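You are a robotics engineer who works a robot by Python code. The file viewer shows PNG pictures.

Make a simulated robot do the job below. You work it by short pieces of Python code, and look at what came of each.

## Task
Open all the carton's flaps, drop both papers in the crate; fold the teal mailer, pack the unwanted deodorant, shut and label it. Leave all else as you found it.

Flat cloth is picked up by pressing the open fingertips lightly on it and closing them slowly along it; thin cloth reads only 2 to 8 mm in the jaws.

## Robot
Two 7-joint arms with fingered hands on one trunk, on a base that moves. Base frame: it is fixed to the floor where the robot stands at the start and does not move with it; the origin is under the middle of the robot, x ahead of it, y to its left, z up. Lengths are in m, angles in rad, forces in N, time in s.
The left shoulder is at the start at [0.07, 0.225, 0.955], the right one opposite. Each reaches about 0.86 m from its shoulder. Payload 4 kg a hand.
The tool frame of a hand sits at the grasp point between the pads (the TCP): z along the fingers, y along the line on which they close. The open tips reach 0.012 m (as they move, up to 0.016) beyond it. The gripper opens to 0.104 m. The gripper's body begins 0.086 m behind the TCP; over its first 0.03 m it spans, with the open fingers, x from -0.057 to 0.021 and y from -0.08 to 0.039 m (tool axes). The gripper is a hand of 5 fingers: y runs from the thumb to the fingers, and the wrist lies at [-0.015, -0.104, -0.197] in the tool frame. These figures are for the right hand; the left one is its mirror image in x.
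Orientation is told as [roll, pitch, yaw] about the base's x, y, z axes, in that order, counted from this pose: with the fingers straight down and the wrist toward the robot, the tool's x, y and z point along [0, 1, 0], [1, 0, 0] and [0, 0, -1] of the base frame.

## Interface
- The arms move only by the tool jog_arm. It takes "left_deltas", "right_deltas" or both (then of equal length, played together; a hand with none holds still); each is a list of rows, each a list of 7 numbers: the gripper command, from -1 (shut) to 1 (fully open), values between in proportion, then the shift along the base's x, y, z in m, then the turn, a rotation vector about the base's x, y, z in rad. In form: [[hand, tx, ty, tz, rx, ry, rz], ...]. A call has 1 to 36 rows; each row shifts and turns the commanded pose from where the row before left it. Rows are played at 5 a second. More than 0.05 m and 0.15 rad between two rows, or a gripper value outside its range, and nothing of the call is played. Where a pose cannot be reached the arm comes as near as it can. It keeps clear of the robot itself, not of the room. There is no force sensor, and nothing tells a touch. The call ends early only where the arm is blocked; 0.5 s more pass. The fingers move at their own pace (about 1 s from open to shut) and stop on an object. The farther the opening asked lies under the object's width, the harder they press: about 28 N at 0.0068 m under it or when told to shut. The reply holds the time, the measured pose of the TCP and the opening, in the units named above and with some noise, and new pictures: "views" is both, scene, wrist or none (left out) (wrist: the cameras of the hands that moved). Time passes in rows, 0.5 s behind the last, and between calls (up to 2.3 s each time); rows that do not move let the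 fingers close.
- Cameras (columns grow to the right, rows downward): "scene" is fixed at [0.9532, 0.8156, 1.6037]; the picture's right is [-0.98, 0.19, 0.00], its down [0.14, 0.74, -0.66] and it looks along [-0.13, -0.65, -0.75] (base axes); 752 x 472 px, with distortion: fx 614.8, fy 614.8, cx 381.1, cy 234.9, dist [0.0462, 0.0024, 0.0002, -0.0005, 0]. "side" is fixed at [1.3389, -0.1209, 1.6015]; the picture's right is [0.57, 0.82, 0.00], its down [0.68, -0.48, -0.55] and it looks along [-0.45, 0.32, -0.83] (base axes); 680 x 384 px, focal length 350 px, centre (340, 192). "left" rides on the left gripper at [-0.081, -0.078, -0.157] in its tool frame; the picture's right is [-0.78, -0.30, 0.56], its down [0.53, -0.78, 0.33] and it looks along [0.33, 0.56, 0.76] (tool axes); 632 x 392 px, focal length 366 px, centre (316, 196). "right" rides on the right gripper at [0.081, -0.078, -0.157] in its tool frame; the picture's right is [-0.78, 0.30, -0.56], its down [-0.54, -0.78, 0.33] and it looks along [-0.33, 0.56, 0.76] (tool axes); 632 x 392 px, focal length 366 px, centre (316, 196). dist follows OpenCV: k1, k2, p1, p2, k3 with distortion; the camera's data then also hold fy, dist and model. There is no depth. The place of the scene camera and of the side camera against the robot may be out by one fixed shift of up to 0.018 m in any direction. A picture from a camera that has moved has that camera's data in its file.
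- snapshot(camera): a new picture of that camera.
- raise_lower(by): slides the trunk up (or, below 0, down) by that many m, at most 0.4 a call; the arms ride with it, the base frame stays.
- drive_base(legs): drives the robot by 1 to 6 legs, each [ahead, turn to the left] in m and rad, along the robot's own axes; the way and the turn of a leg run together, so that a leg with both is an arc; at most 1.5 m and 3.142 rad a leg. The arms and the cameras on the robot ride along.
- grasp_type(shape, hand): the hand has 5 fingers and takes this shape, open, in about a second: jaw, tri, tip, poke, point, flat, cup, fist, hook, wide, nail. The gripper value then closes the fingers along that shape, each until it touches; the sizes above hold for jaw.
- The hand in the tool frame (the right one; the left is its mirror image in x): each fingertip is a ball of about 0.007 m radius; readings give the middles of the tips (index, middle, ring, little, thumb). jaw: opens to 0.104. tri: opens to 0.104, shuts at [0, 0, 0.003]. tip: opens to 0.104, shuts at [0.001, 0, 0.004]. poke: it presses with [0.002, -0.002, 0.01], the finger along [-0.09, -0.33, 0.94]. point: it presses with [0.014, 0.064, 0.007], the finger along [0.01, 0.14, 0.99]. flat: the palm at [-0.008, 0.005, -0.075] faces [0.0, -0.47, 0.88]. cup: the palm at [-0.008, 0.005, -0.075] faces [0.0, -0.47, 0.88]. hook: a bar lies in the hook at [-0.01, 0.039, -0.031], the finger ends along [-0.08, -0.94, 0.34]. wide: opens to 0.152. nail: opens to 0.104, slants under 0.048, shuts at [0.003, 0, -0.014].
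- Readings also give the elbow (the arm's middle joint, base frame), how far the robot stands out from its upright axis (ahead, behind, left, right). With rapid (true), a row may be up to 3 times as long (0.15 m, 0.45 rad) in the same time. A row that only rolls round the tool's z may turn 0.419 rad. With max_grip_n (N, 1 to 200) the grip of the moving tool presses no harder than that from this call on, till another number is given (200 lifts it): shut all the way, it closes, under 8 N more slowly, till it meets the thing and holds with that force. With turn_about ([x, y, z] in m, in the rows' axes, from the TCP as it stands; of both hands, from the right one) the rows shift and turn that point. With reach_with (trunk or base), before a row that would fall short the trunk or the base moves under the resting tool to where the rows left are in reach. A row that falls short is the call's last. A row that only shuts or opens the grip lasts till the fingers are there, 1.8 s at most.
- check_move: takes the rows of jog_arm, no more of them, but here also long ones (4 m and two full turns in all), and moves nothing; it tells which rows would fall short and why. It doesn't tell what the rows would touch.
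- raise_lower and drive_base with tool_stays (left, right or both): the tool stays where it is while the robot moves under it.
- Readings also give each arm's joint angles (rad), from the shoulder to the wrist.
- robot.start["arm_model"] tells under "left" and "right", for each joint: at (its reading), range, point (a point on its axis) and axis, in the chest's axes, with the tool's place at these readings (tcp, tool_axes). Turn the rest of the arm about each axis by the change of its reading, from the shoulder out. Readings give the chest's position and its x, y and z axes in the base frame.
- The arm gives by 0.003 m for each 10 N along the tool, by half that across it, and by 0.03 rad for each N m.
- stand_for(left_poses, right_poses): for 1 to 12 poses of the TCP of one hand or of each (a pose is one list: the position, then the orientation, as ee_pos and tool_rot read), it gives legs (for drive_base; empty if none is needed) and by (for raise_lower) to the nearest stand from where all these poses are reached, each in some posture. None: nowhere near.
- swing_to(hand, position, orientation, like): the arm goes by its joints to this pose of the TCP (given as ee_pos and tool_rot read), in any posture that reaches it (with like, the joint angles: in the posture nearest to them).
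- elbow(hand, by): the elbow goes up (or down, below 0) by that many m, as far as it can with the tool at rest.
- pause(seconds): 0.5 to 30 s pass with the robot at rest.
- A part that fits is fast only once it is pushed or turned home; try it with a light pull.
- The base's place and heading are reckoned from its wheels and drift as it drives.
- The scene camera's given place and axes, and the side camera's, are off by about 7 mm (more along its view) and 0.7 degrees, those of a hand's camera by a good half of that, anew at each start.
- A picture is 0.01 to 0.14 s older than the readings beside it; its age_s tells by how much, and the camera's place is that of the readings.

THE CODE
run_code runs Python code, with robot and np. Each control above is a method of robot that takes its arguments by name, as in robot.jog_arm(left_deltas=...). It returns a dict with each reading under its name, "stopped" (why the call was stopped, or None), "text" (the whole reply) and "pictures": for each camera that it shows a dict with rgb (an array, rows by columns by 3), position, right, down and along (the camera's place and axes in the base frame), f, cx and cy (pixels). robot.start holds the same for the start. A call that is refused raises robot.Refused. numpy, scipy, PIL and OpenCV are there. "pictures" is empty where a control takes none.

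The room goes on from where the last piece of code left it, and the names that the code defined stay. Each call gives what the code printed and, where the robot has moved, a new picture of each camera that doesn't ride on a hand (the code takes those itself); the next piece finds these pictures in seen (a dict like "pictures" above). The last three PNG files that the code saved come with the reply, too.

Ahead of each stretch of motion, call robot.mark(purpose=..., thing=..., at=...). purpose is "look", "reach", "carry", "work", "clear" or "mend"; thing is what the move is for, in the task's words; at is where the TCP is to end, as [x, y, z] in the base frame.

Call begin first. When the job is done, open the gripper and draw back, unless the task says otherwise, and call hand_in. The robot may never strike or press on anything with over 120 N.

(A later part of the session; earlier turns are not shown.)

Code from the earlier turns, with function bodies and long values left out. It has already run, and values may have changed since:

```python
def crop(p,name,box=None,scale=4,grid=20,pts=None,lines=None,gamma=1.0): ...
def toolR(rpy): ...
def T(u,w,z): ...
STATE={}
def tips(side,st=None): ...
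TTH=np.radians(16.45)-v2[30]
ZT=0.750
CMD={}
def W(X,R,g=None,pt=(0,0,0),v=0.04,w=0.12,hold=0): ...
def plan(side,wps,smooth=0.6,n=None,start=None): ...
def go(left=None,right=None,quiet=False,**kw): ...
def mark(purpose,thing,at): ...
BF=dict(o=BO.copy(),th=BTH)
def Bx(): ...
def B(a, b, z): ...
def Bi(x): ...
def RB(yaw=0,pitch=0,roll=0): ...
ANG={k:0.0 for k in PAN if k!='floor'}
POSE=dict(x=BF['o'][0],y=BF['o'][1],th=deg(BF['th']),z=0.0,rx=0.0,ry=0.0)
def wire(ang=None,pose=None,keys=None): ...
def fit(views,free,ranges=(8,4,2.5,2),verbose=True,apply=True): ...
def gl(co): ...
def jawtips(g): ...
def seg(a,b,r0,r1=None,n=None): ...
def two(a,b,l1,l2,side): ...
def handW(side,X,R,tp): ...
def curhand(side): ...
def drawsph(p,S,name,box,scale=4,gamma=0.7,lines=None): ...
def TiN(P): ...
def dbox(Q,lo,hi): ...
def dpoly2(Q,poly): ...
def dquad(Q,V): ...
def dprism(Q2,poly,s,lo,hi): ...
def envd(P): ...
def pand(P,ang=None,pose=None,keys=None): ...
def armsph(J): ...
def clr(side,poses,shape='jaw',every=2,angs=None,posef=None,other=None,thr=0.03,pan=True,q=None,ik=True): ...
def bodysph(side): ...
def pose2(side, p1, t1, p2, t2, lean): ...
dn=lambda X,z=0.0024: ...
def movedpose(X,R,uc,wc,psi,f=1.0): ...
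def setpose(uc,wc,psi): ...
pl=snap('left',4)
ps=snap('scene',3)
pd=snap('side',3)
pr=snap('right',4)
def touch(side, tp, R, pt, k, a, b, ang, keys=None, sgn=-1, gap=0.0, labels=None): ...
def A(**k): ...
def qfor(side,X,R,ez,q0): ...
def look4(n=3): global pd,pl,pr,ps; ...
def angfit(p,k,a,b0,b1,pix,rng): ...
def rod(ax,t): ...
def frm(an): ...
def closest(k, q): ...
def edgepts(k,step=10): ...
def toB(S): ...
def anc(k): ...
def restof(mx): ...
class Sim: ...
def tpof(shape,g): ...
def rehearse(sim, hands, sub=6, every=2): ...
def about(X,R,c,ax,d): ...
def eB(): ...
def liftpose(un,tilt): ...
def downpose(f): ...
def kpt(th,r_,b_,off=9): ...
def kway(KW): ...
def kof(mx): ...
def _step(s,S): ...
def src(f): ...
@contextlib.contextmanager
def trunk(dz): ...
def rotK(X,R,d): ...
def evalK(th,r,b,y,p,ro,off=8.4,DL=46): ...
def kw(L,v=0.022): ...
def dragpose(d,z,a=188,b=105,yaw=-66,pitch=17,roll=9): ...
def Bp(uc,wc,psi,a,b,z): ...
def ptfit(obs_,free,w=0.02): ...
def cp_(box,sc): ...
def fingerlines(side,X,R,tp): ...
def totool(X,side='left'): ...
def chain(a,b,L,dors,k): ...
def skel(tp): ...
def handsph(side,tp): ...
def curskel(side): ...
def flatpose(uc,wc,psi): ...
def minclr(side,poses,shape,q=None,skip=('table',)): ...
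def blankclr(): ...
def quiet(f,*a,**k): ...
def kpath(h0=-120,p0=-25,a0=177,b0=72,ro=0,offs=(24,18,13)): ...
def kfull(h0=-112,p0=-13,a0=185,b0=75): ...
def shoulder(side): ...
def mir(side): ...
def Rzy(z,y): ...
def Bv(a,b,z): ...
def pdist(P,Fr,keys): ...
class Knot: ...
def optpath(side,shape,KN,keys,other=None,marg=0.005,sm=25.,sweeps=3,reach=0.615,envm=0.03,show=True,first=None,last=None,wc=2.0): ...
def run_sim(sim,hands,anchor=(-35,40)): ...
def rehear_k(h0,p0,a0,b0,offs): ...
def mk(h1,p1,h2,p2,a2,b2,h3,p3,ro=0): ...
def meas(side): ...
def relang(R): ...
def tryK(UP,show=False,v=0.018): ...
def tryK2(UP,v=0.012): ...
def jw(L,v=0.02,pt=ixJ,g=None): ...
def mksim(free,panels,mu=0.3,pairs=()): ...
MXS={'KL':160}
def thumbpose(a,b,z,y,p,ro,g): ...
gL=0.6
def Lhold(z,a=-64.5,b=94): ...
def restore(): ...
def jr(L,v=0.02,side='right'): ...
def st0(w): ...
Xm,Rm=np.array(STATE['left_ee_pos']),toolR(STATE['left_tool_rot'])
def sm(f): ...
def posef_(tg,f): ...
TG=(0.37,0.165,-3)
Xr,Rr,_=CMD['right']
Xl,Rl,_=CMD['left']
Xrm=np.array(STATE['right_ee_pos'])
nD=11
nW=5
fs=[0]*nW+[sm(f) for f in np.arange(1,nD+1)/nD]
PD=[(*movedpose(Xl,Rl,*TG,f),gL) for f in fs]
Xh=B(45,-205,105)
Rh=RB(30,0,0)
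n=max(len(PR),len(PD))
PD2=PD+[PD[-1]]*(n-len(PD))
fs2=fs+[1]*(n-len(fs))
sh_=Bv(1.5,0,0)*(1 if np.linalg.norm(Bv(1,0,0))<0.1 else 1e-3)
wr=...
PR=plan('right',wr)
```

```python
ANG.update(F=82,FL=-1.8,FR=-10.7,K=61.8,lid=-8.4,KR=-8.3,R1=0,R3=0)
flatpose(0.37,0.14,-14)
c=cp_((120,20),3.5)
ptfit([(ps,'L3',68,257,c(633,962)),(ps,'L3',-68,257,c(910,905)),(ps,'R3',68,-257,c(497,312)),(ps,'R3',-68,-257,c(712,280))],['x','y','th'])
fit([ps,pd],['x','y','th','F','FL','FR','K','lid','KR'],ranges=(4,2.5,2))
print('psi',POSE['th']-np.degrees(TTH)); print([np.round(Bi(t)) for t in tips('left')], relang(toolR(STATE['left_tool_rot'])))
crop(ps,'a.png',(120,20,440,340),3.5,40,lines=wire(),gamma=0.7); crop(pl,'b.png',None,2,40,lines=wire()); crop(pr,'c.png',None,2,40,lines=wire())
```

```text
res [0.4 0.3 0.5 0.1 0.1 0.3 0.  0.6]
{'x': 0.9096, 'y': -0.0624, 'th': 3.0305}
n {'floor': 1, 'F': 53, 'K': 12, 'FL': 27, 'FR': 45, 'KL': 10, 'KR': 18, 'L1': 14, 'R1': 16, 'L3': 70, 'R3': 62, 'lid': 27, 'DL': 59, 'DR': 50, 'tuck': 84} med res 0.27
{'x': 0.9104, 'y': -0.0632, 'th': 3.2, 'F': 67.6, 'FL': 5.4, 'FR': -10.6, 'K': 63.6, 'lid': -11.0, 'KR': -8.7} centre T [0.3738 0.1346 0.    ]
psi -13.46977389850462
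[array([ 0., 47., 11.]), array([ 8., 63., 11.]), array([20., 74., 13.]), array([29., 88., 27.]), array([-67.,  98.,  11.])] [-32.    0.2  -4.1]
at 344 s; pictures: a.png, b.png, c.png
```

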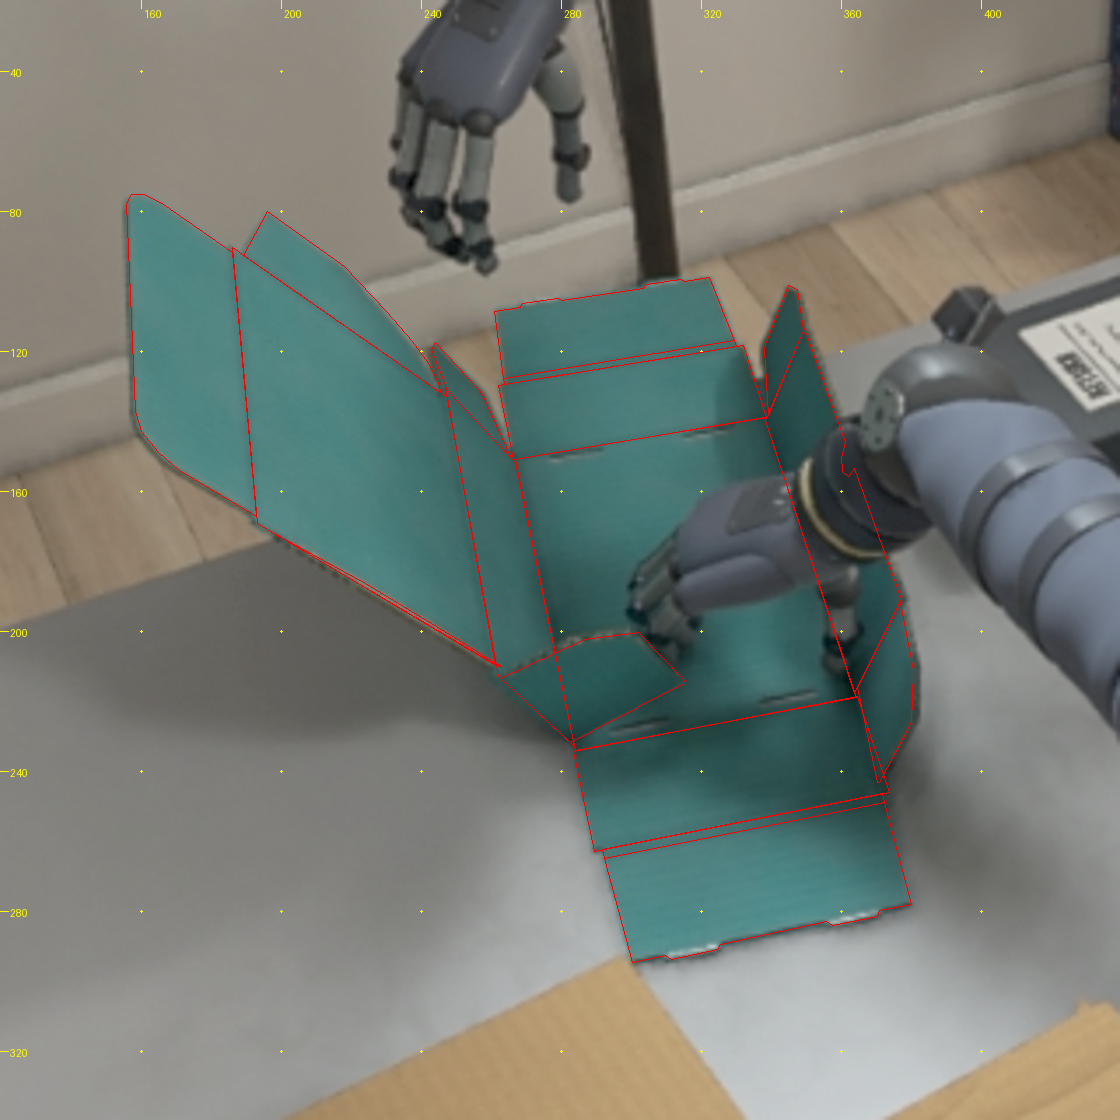

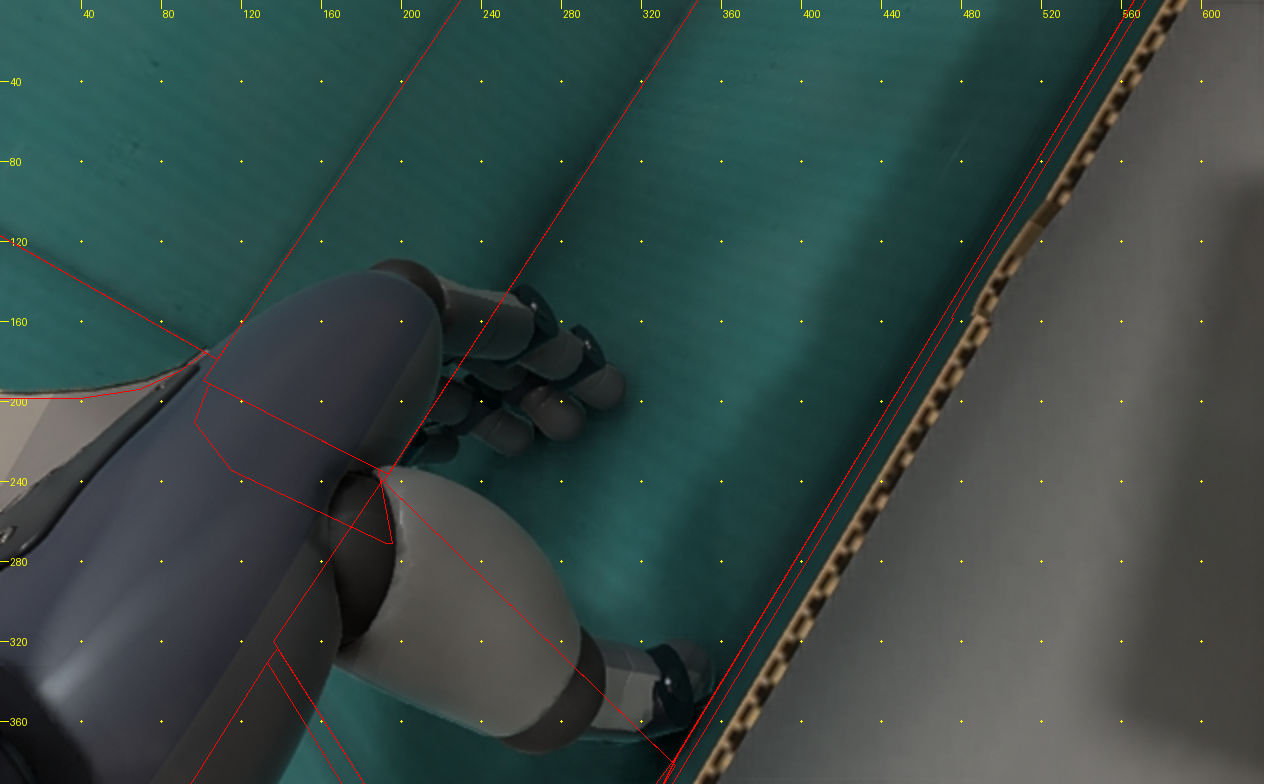

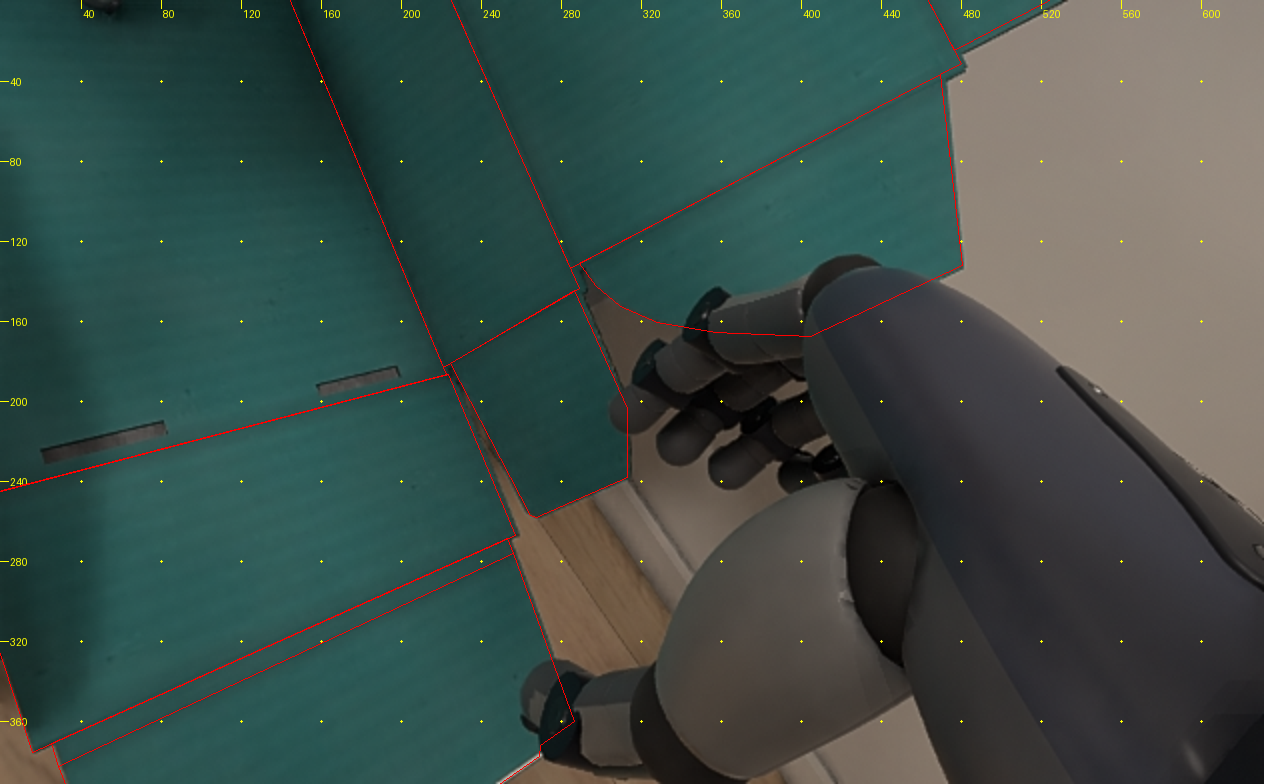

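```python
POSE_now=dict(POSE); BF_now={k:(v.copy() if hasattr(v,'copy') else v) for k,v in BF.items()}
print(Bi(tips('right')[0]),relang(CMD['right'][1]))
KRs=[(112,-205,62,35,0,0,0.2,0.025),(128,-176,32,32,0,0,0.2,0.02),(100,-166,28,30,0,0,0.2),(62,-160,30,25,0,0,0.2),(36,-140,33,18,-3,0,0.2),(26,-113,36,10,-7,0,0.2),(36,-84,34,2,-10,0,0.1),(60,-65,29,-5,-11,0,0.0),(67,-63,27,-5,-11,0,0.0,0.007)]
PKR=plan('right',jr(KRs,0.016))
sim=mksim(['K','KR'],['K','KR','lid','DR','F','FR','R1','R3'],pairs=[('KR','R1',1),('KR','floor',1)],mu=0.5)
res=rehearse(sim,[('right',[tuple(CMD['right'])]+PKR,'jaw')],every=1)
Xm,Rm=np.array(STATE['left_ee_pos']),toolR(STATE['left_tool_rot']); SL_=handW('left',Xm,Rm,jawtips(gL))[0]
clr('right',PKR,'jaw',every=1,other=SL_,angs=[A(**{k:r[k] for k in('K','KR')}) for r in res[1:]])
```

```text
[  68.0975 -165.6926  102.2712] [40.5  0.   0. ]
0 K 64 KR -9 | F [0 0 0] 
1 K 64 KR -9 | F [0 0 0] 
2 K 64 KR -9 | F [0 0 0] 
3 K 64 KR -9 | F [0 0 0] 
4 K 64 KR -9 | F [0 0 0] 
5 K 64 KR -9 | F [0 0 0] 
6 K 64 KR -9 | F [0 0 0] 
7 K 64 KR -9 | F [0 0 0] 
8 K 64 KR 1 | F [0 0 0] 
9 K 73 KR 10 | F [-1  0 -1] KR/RindexM 1
10 K 79 KR 22 | F [-2  0  0] KR/RindexM 2
11 K 83 KR 38 | F [-2  1  0] KR/RindexM 2
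12 K 83 KR 58 | F [-2  1  0] KR/RindexM 2
13 K 79 KR 79 | F [-1  2 -1] KR/RindexP 1, KR/RindexM 2
14 K 72 KR 94 | F [-1  2  0] KR/RindexM 2
15 K 68 KR 107 | F [0 2 0] KR/RindexM 1, KR/Rindex 1
16 K 65 KR 121 | F [0 2 0] KR/RindexM 1, KR/Rindex 1
17 K 61 KR 134 | F [1 2 0] KR/Rindex 2
18 K 57 KR 148 | F [2 2 0] KR/Rindex 2
19 K 56 KR 160 | F [2 1 0] KR/Rindex 3
20 K 55 KR 165 | F [2 1 0] KR/Rindex 3
21 K 55 KR 166 | F [ 2  1 -1] KR/Rindex 2
rest {'K': 64, 'KR': 93}
0 [ 0.374 -0.067  0.856] q [ 1.03  1.19 -1.43  1.49  1.78 -0.62 -0.61] | 
1 [ 0.381 -0.077  0.847] q [ 1.02  1.16 -1.43  1.43  1.8  -0.61 -0.65] | 
2 [ 0.391 -0.093  0.832] q [ 1.    1.11 -1.41  1.33  1.85 -0.6  -0.7 ] | 
3 [ 0.4   -0.104  0.817] q [ 0.98  1.07 -1.4   1.23  1.88 -0.59 -0.74] | 
4 [ 0.41  -0.1    0.804] q [ 0.97  1.02 -1.41  1.19  1.87 -0.57 -0.72] | 
5 [ 0.418 -0.089  0.791] q [ 0.97  0.99 -1.44  1.17  1.83 -0.53 -0.66] | 
6 [ 0.414 -0.078  0.784] q [ 0.97  0.99 -1.48  1.22  1.77 -0.48 -0.56] | KR/indexM 7
7 [ 0.401 -0.069  0.782] q [ 0.98  1.03 -1.53  1.3   1.68 -0.43 -0.43] | KR/indexM 0
8 [ 0.386 -0.061  0.782] q [ 0.99  1.07 -1.58  1.39  1.55 -0.38 -0.25] | KR/indexM -0
9 [ 0.371 -0.054  0.783] q [ 1.    1.11 -1.62  1.48  1.36 -0.35 -0.02] | KR/indexM -0
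10 [ 0.358 -0.044  0.784] q [ 0.96  1.15 -1.6   1.57  1.1  -0.35  0.26] | KR/indexM -1
11 [ 0.347 -0.03   0.784] q [ 0.83  1.17 -1.47  1.66  0.81 -0.39  0.54] | KR/indexM -1
12 [ 0.339 -0.014  0.784] q [ 0.67  1.18 -1.32  1.75  0.55 -0.45  0.79] | KR/indexM -0
13 [0.336 0.004 0.785] q [ 0.54  1.15 -1.19  1.82  0.33 -0.54  1.  ] | KR/indexM -0
14 [0.339 0.021 0.784] q [ 0.46  1.11 -1.13  1.86  0.18 -0.65  1.15] | KR/indexM -0
15 [0.347 0.036 0.782] q [ 0.42  1.04 -1.09  1.87  0.08 -0.75  1.23] | KR/indexM -0
16 [0.359 0.048 0.78 ] q [ 0.41  0.97 -1.07  1.86  0.02 -0.84  1.28] | KR/index -0
17 [0.373 0.057 0.778] q [ 0.42  0.9  -1.06  1.83 -0.01 -0.91  1.31] | KR/index -1
18 [0.385 0.062 0.776] q [ 0.44  0.85 -1.06  1.8  -0.02 -0.95  1.32] | floor/thumb 7, KR/index -1
19 [0.39  0.062 0.774] q [ 0.44  0.84 -1.06  1.78 -0.02 -0.95  1.31] | table/thumb 8, floor/thumb 5, KR/index -1
20 [0.391 0.063 0.774] q [ 0.45  0.83 -1.06  1.78 -0.02 -0.95  1.31] | table/thumb 7, floor/thumb 5, KR/index -1
at 344 s; pictures: none, as the robot has not moved
```

```python
Xl,Rl,_=CMD['left']
PLp=[(Xl+np.array([0,0,-0.001*min(i+1,3)]),Rl,gL) for i in range(3)]
mark('work','teal mailer',PKR[-1][0])
r=go(left=PLp,right=PKR)
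look4(); ANG.update(K=56,KR=163)
fit([ps,pd],['x','y','th','F','K','lid'],ranges=(6,4,2.5,2))
print('psi',POSE['th']-np.degrees(TTH)); print([np.round(Bi(t)) for t in tips('right')])
crop(ps,'a.png',(120,20,440,340),3.5,40,lines=wire(),gamma=0.7); crop(pl,'b.png',None,2,40,lines=wire(),gamma=0.7); crop(pr,'c.png',None,2,40,lines=wire(),gamma=0.7)
```

```text
left at T [0.3566 0.2184 0.7645] err mm [ 5.  -7.2 12.7] rot err [-0.006 -0.006 -0.011] gap 0.0734 elbow [0.298 0.616 1.023] q [0.845, 0.218, -1.562, 1.534, 0.36, -0.949, 1.026]
right at T [0.3887 0.0649 0.7724] err mm [-2.9  1.6 -1.7] rot err [ 0.005 -0.005 -0.004] gap 0.0515 elbow [ 0.005 -0.073  1.035] q [0.463, 0.845, -1.089, 1.791, -0.033, -0.955, 1.351]
t 349.4 chest z 1.2391
n {'floor': 1, 'F': 48, 'K': 26, 'FL': 27, 'FR': 33, 'KL': 10, 'KR': 16, 'L1': 14, 'R1': 23, 'L3': 71, 'R3': 61, 'DR': 8, 'DL': 2, 'tuck': 1} med res 0.33
{'x': 0.91, 'y': -0.0628, 'th': 3.1, 'F': 67.9, 'K': 62.6, 'lid': -15.4} centre T [0.3735 0.1351 0.    ]
psi -13.636956785031341
[array([ 65., -62.,  25.]), array([ 63., -79.,  25.]), array([ 63., -96.,  28.]), array([  60., -111.,   40.]), array([ -0., -62.,  13.])]
at 349 s; pictures: scene, side, a.png, b.png, c.png
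```

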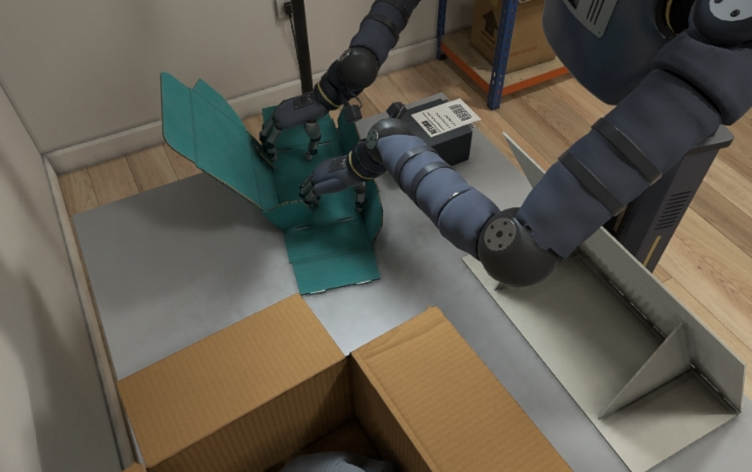

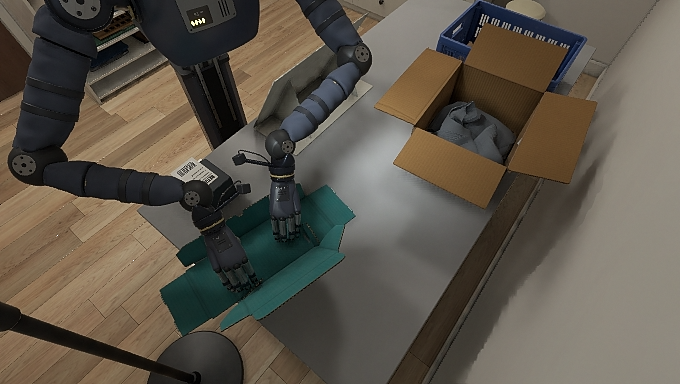

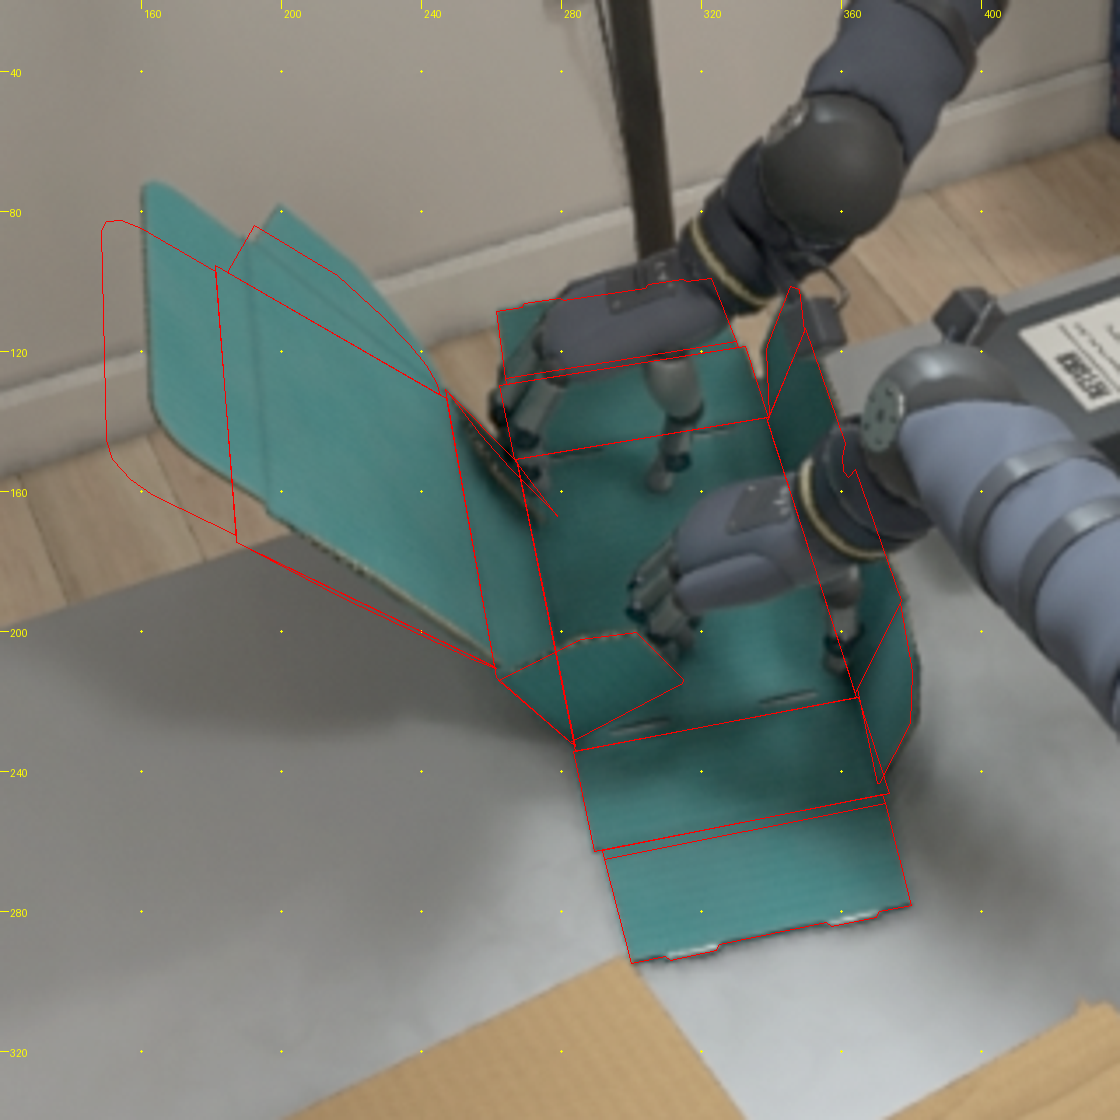

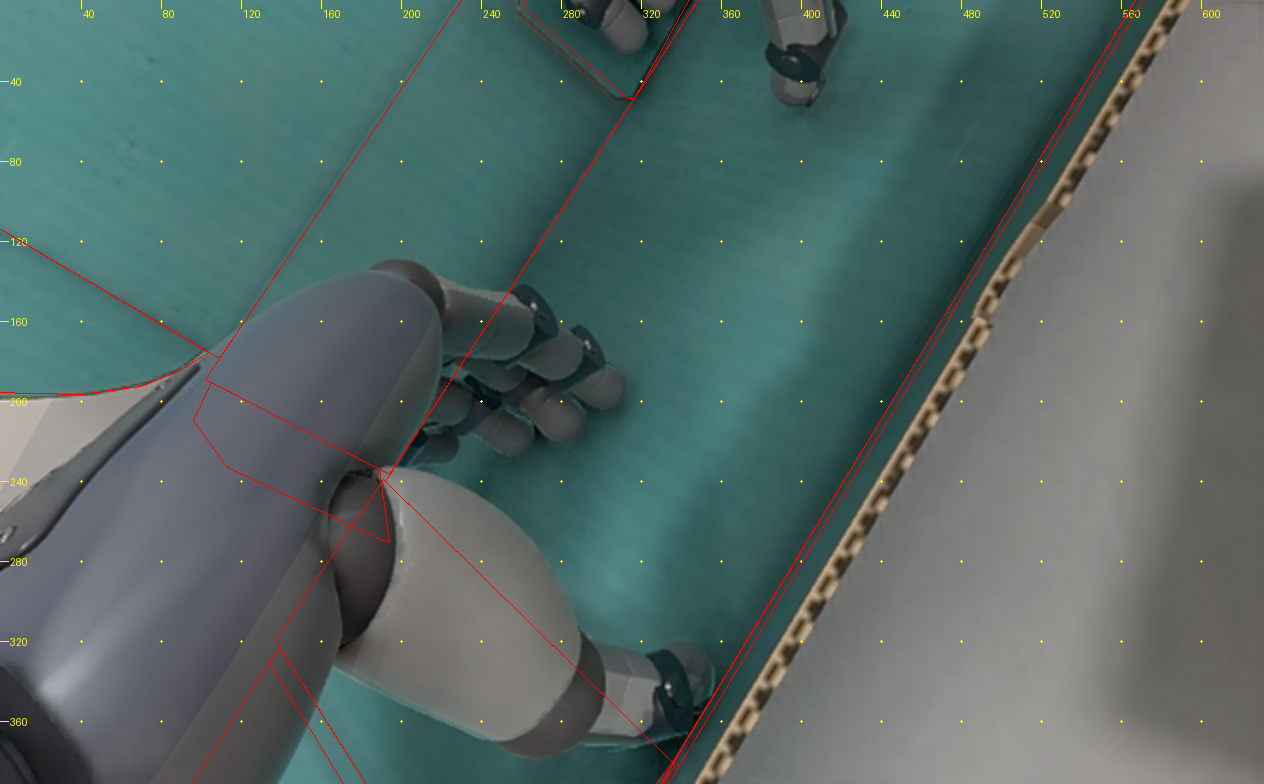

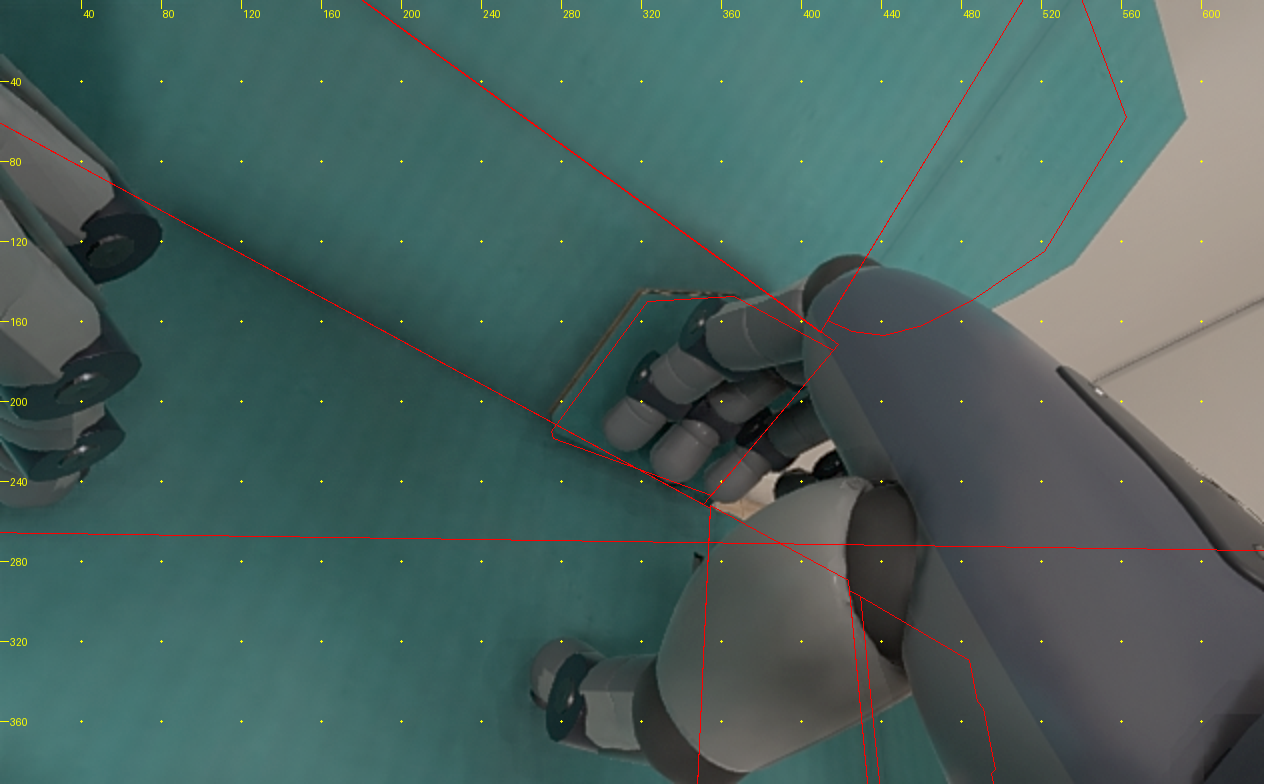

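```python
ANG.update(K=63,lid=-8,KR=170); fit([ps,pd],['x','y','th','F','K','lid'],ranges=(4,2.5,2))
MXS['KR']=170
ANG.update(KR=93)
FRs=[(30,-68,42,-3,-8,0,0.0,0.02),(0,-85,75,0,-4,0,0.0,0.025),(-40,-125,92,5,-2,0,0.2,0.03),(-118,-165,88,10,-3,0,0.5,0.035),(-132,-160,45,10,-6,0,0.6,0.025),(-118,-157,28,10,-7,0,0.6,0.018),
     (-75,-158,26,10,-7,0,0.6),(-45,-148,29,10,-5,0,0.6),(-27,-122,34,8,-2,0,0.7),(-29,-94,34,4,0,0,0.7),(-46,-73,29,0,2,0,0.4),(-62,-66,25,-3,4,0,-0.2,0.012),(-66,-65,24,-3,4,0,-0.5,0.006)]
PFR=plan('right',jr(FRs,0.016))
Xm,Rm=np.array(STATE['left_ee_pos']),toolR(STATE['left_tool_rot']); LH=[(Xm,Rm,0.52)]; SL_=handW('left',Xm,Rm,jawtips(0.52))[0]
sim=mksim(['F','FR'],['F','FR'],pairs=[('FR','R1',1),('FR','floor',1)],mu=0.5); sim.rest['F']=80
res=rehearse(sim,[('right',[tuple(CMD['right'])]+PFR,'jaw'),('left',LH,'jaw')],every=1)
clr('right',PFR,'jaw',every=1,other=SL_,angs=[A(**{k:r[k] for k in('F','FR')}) for r in res[1:]])
```

```text
n {'floor': 1, 'F': 48, 'K': 22, 'FL': 27, 'FR': 34, 'KL': 10, 'KR': 10, 'L1': 14, 'R1': 18, 'L3': 71, 'R3': 61, 'lid': 7, 'DL': 23, 'DR': 57, 'tuck': 84} med res 0.27
{'x': 0.9101, 'y': -0.0627, 'th': 3.1, 'F': 67.8, 'K': 64.0, 'lid': -8.4} centre T [0.3736 0.1352 0.    ]
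0 F 52 FR -11 | F [-23   0 -18] F/Lthumb 29
1 F 48 FR -11 | F [-13   0 -12] F/Lthumb 18
2 F 48 FR -11 | F [-13   0 -12] F/Lthumb 18
3 F 48 FR -11 | F [-13   0 -12] F/Lthumb 18
4 F 48 FR -11 | F [-13   0 -12] F/Lthumb 18
5 F 48 FR -11 | F [-13   0 -12] F/Lthumb 18
6 F 48 FR -11 | F [-13   0 -12] F/Lthumb 18
7 F 48 FR -11 | F [-13   0 -12] F/Lthumb 18
8 F 48 FR -11 | F [-13   0 -12] F/Lthumb 18
9 F 48 FR -11 | F [-13   0 -12] F/Lthumb 18
10 F 48 FR -11 | F [-13   0 -12] F/Lthumb 18
11 F 48 FR -11 | F [-13   0 -12] F/Lthumb 18
12 F 48 FR -12 | F [-13   0 -12] F/Lthumb 17
13 F 46 FR -24 | F [-10   0 -11] F/Lthumb 14, FR/Rindex 1
14 F 47 FR -19 | F [-12   0 -12] F/Lthumb 16, FR/Rindex 1
15 F 48 FR -11 | F [-13   0 -12] F/Lthumb 18
16 F 48 FR -11 | F [-13   0 -12] F/Lthumb 18
17 F 48 FR -11 | F [-13   0 -12] F/Lthumb 18
18 F 48 FR -11 | F [-13   0 -12] F/Lthumb 18
19 F 48 FR -11 | F [-13   0 -12] F/Lthumb 18
20 F 48 FR -11 | F [-13   0 -12] F/Lthumb 18
21 F 48 FR -11 | F [-13   0 -12] F/Lthumb 18
22 F 48 FR -11 | F [-13   0 -12] F/Lthumb 18
23 F 48 FR -11 | F [-13   0 -12] F/Lthumb 18
24 F 50 FR -11 | F [-15   0 -14] F/Rthumb 1, F/Lthumb 21
25 F 57 FR -11 | F [-26   3 -31] F/RthumbM 14, F/Rthumb 1, F/Lthumb 47
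26 F 57 FR -11 | F [-27   2 -32] F/RthumbM 15, F/Rthumb 1, F/Lthumb 50
rest {'F': 80, 'FR': -11}
0 [0.389 0.063 0.775] q [ 0.47  0.85 -1.09  1.79 -0.01 -0.96  1.33] | floor/thumb 6, K/middleM 5, KR/little -8
1 [0.377 0.064 0.78 ] q [ 0.47  0.88 -1.09  1.84  0.01 -0.97  1.33] | KR/little -6
2 [0.359 0.065 0.789] q [ 0.46  0.94 -1.1   1.91  0.05 -0.99  1.31] | KR/ringM -3, other/cam 21
3 [0.341 0.062 0.804] q [ 0.46  1.   -1.1   1.99  0.12 -1.    1.28] | KR/ringM -8, other/cam 23
4 [0.323 0.055 0.82 ] q [ 0.47  1.09 -1.09  2.06  0.21 -0.99  1.25] | 
5 [0.301 0.043 0.832] q [ 0.47  1.19 -1.09  2.12  0.27 -0.94  1.22] | 
6 [0.276 0.029 0.84 ] q [ 0.44  1.3  -1.09  2.17  0.29 -0.85  1.21] | 
7 [0.246 0.018 0.843] q [ 0.38  1.42 -1.1   2.22  0.25 -0.75  1.25] | 
8 [0.213 0.009 0.841] q [ 0.3   1.52 -1.13  2.25  0.11 -0.65  1.37] | 
9 [0.183 0.003 0.836] q [ 0.24  1.6  -1.17  2.27 -0.11 -0.57  1.55] | 
10 [0.167 0.003 0.819] q [ 0.2   1.6  -1.23  2.24 -0.33 -0.57  1.72] | 
11 [0.163 0.007 0.797] q [ 0.17  1.54 -1.27  2.19 -0.48 -0.59  1.82] | FR/index 1
12 [0.17  0.007 0.781] q [ 0.17  1.49 -1.27  2.14 -0.52 -0.59  1.84] | FR/index -0
13 [0.183 0.005 0.775] q [ 0.19  1.45 -1.26  2.1  -0.48 -0.57  1.8 ] | FR/index -0
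14 [0.198 0.001 0.774] q [ 0.23  1.43 -1.25  2.07 -0.41 -0.55  1.74] | FR/index 4
15 [ 0.213 -0.002  0.774] q [ 0.27  1.4  -1.25  2.04 -0.32 -0.53  1.66] | table/thumb 8
16 [ 0.229 -0.002  0.775] q [ 0.33  1.38 -1.25  2.03 -0.2  -0.53  1.55] | 
17 [0.243 0.001 0.778] q [ 0.39  1.35 -1.27  2.01 -0.06 -0.55  1.44] | 
18 [0.256 0.01  0.781] q [ 0.45  1.31 -1.28  2.02  0.06 -0.61  1.34] | FR/thumb 7
19 [0.265 0.022 0.785] q [ 0.49  1.27 -1.29  2.03  0.14 -0.69  1.29] | FR/thumb 3
20 [0.269 0.039 0.786] q [ 0.51  1.23 -1.29  2.06  0.17 -0.78  1.29] | F/thumb 7, FR/thumb 4
21 [0.271 0.056 0.786] q [ 0.51  1.18 -1.29  2.08  0.18 -0.88  1.31] | F/thumb 6
22 [0.27  0.073 0.784] q [ 0.51  1.13 -1.28  2.1   0.19 -0.98  1.34] | F/thumb 7, other/cam 26
23 [0.27  0.084 0.781] q [ 0.52  1.08 -1.28  2.1   0.21 -1.06  1.36] | F/thumb -0, other/cam 10
24 [0.273 0.087 0.779] q [ 0.53  1.06 -1.28  2.08  0.23 -1.09  1.37] | F/thumbM -2, other/cam 4
25 [0.274 0.087 0.779] q [ 0.53  1.05 -1.28  2.08  0.23 -1.09  1.37] | F/thumbM -2, other/cam 3
at 349 s; pictures: none, as the robot has not moved
```

```python
FRs=[(32,-66,40,0,-8,0,0.0,0.02),(-4,-72,66,6,-4,0,0.0,0.025),(-40,-120,92,12,-2,0,0.2,0.03),(-118,-165,88,15,-3,0,0.5,0.035),(-134,-160,45,15,-6,0,0.6,0.025),(-118,-157,28,15,-7,0,0.6,0.018),
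     (-75,-158,26,15,-7,0,0.6),(-45,-148,29,16,-5,0,0.6),(-27,-122,34,18,-2,0,0.7),(-29,-94,34,20,0,0,0.7),(-46,-73,29,20,2,0,0.4),(-61,-66,25,20,4,0,-0.1,0.012),(-66,-65,24,20,4,0,-0.25,0.006)]
PFR=plan('right',jr(FRs,0.016))
sim=mksim(['FR'],['F','FR'],pairs=[('FR','R1',1),('FR','floor',1)],mu=0.5)
res=rehearse(sim,[('right',[tuple(CMD['right'])]+PFR,'jaw')],every=1)
clr('right',PFR,'jaw',every=1,other=SL_,angs=[A(**{k:r[k] for k in('F','FR')}) for r in res[1:]])
```

```text
0 FR -11 | F [0 0 0] 
1 FR -11 | F [0 0 0] 
2 FR -11 | F [0 0 0] 
3 FR -11 | F [0 0 0] 
4 FR -11 | F [0 0 0] 
5 FR -11 | F [0 0 0] 
6 FR -11 | F [0 0 0] 
7 FR -11 | F [0 0 0] 
8 FR -11 | F [0 0 0] 
9 FR -11 | F [0 0 0] 
10 FR -11 | F [0 0 0] 
11 FR -11 | F [0 0 0] 
12 FR -11 | F [0 0 0] 
13 FR 0 | F [0 0 0] 
14 FR 14 | F [1 0 0] FR/RmiddleM 1
15 FR 29 | F [1 0 0] FR/RmiddleM 2
16 FR 41 | F [ 1  1 -1] FR/RmiddleP 1, FR/RmiddleM 1
17 FR 54 | F [1 1 0] FR/RindexP 1, FR/RindexM 1
18 FR 68 | F [1 1 0] FR/RindexP 1, FR/RindexM 1
19 FR 81 | F [1 1 0] FR/RindexP 1, FR/RindexM 1
20 FR 95 | F [1 2 0] FR/RindexP 1, FR/RindexM 1
21 FR 108 | F [0 2 0] FR/Rindex 2
22 FR 124 | F [0 2 0] FR/Rindex 2
23 FR 141 | F [-1  2  0] FR/Rindex 2
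24 FR 159 | F [-2  2  0] FR/Rindex 3
25 FR 169 | F [-3  1  0] FR/Rindex 3
26 FR 170 | F [-2  2 -1] FR/Rindex 3
rest {'FR': 96}
0 [0.389 0.063 0.775] q [ 0.47  0.85 -1.09  1.8  -0.01 -0.95  1.33] | floor/thumb 6, K/middleM 5, KR/little -8
1 [0.376 0.064 0.78 ] q [ 0.47  0.89 -1.1   1.84  0.02 -0.95  1.31] | KR/little -6, other/cam 30
2 [0.357 0.065 0.789] q [ 0.47  0.96 -1.11  1.91  0.08 -0.94  1.27] | KR/littleM -4, other/cam 21
3 [0.338 0.065 0.803] q [ 0.48  1.03 -1.12  1.99  0.16 -0.92  1.22] | KR/ringM -2, other/cam 24
4 [0.317 0.06  0.817] q [ 0.49  1.12 -1.13  2.06  0.24 -0.89  1.17] | 
5 [0.295 0.045 0.83 ] q [ 0.49  1.23 -1.13  2.11  0.31 -0.82  1.12] | F/thumb 5, FR/thumb 7
6 [0.272 0.028 0.84 ] q [ 0.48  1.35 -1.14  2.15  0.35 -0.72  1.09] | 
7 [0.242 0.016 0.842] q [ 0.42  1.46 -1.15  2.19  0.3  -0.62  1.14] | 
8 [0.209 0.006 0.841] q [ 0.35  1.56 -1.18  2.23  0.13 -0.52  1.29] | 
9 [ 0.18  -0.001  0.834] q [ 0.29  1.63 -1.23  2.24 -0.13 -0.46  1.51] | 
10 [ 0.166 -0.     0.815] q [ 0.28  1.61 -1.31  2.21 -0.39 -0.46  1.72] | 
11 [0.162 0.003 0.794] q [ 0.26  1.56 -1.35  2.15 -0.56 -0.49  1.84] | FR/middleM 4
12 [0.171 0.003 0.78 ] q [ 0.26  1.5  -1.35  2.1  -0.59 -0.49  1.86] | FR/middleM 1
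13 [0.185 0.    0.775] q [ 0.28  1.47 -1.34  2.06 -0.54 -0.47  1.81] | FR/middleM -0
14 [ 0.2   -0.004  0.774] q [ 0.32  1.45 -1.33  2.03 -0.45 -0.44  1.74] | FR/middleM -0
15 [ 0.216 -0.007  0.774] q [ 0.37  1.42 -1.33  2.01 -0.34 -0.42  1.64] | FR/middleP -0
16 [ 0.232 -0.007  0.776] q [ 0.44  1.4  -1.36  1.99 -0.19 -0.41  1.5 ] | FR/indexP -0
17 [ 0.246 -0.004  0.778] q [ 0.52  1.37 -1.39  1.97 -0.02 -0.42  1.35] | FR/indexP -0
18 [0.258 0.005 0.782] q [ 0.61  1.34 -1.43  1.97  0.14 -0.45  1.2 ] | FR/indexP -0
19 [0.267 0.016 0.785] q [ 0.67  1.31 -1.46  1.98  0.26 -0.49  1.1 ] | FR/indexP -0
20 [0.271 0.03  0.786] q [ 0.7   1.28 -1.48  1.99  0.31 -0.54  1.04] | FR/index -0
21 [0.272 0.045 0.786] q [ 0.72  1.25 -1.49  2.01  0.34 -0.59  1.02] | FR/index -1
22 [0.27  0.06  0.784] q [ 0.72  1.22 -1.5   2.03  0.35 -0.65  1.02] | FR/index -1
23 [0.269 0.072 0.782] q [ 0.73  1.19 -1.5   2.04  0.37 -0.7   1.02] | FR/index -1
24 [0.269 0.078 0.78 ] q [ 0.73  1.17 -1.51  2.04  0.38 -0.72  1.02] | FR/index -1
25 [0.269 0.079 0.779] q [ 0.73  1.17 -1.51  2.04  0.37 -0.72  1.02] | F/index 8, FR/index -1
at 349 s; pictures: none, as the robot has not moved
```

```python
FRs=[(32,-66,42,0,-8,0,0.0,0.02),(0,-72,76,6,-4,0,0.0,0.025),(-40,-120,100,12,-2,0,0.2,0.03),(-124,-165,92,15,-3,0,0.5,0.035),(-142,-160,47,15,-6,0,0.6,0.025),(-122,-157,29,15,-7,0,0.6,0.018),
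     (-75,-158,27,15,-7,0,0.6),(-45,-148,29,16,-5,0,0.6),(-27,-122,34,18,-2,0,0.7),(-29,-94,34,20,0,0,0.7),(-46,-73,29,20,2,0,0.4),(-60,-66,25,20,4,0,-0.1,0.012),(-64,-65,24,20,4,0,-0.25,0.006)]
PFR=plan('right',jr(FRs,0.016))
mark('work','teal mailer',PFR[-1][0])
r=go(right=PFR)
look4(); ANG.update(FR=166)
fit([ps,pd],['x','y','th','F','K','lid','KR'],ranges=(4,2.5,2))
print('psi',POSE['th']-np.degrees(TTH)); print([np.round(Bi(t)) for t in tips('right')])
crop(ps,'a.png',(120,20,440,340),3.5,40,lines=wire(),gamma=0.7); crop(pd,'b.png',(140,140,420,384),4,40,lines=wire(),gamma=0.7); crop(pr,'c.png',None,2,40,lines=wire(),gamma=0.7)
```

```text
right at T [0.2676 0.0782 0.7788] err mm [-3.  -0.9 -0.7] rot err [ 0.003 -0.001 -0.007] gap 0.0387 elbow [-0.018 -0.126  1.134] q [0.744, 1.166, -1.531, 2.026, 0.354, -0.71, 1.047]
t 355.3 chest z 1.2422
n {'floor': 1, 'F': 51, 'K': 13, 'FL': 28, 'FR': 16, 'KL': 10, 'KR': 5, 'L1': 14, 'R1': 19, 'L3': 71, 'R3': 66, 'lid': 9, 'DL': 25, 'DR': 58, 'tuck': 83} med res 0.26
{'x': 0.9095, 'y': -0.0628, 'th': 3.0, 'F': 68.3, 'K': 63.8, 'lid': -8.3, 'KR': 95.7} centre T [0.373  0.1353 0.    ]
psi -13.726124810508779
[array([-67., -66.,  23.]), array([-61., -82.,  23.]), array([-55., -98.,  27.]), array([ -45., -111.,   39.]), array([-117.,  -91.,   28.])]
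at 355 s; pictures: scene, side, a.png, b.png, c.png
```

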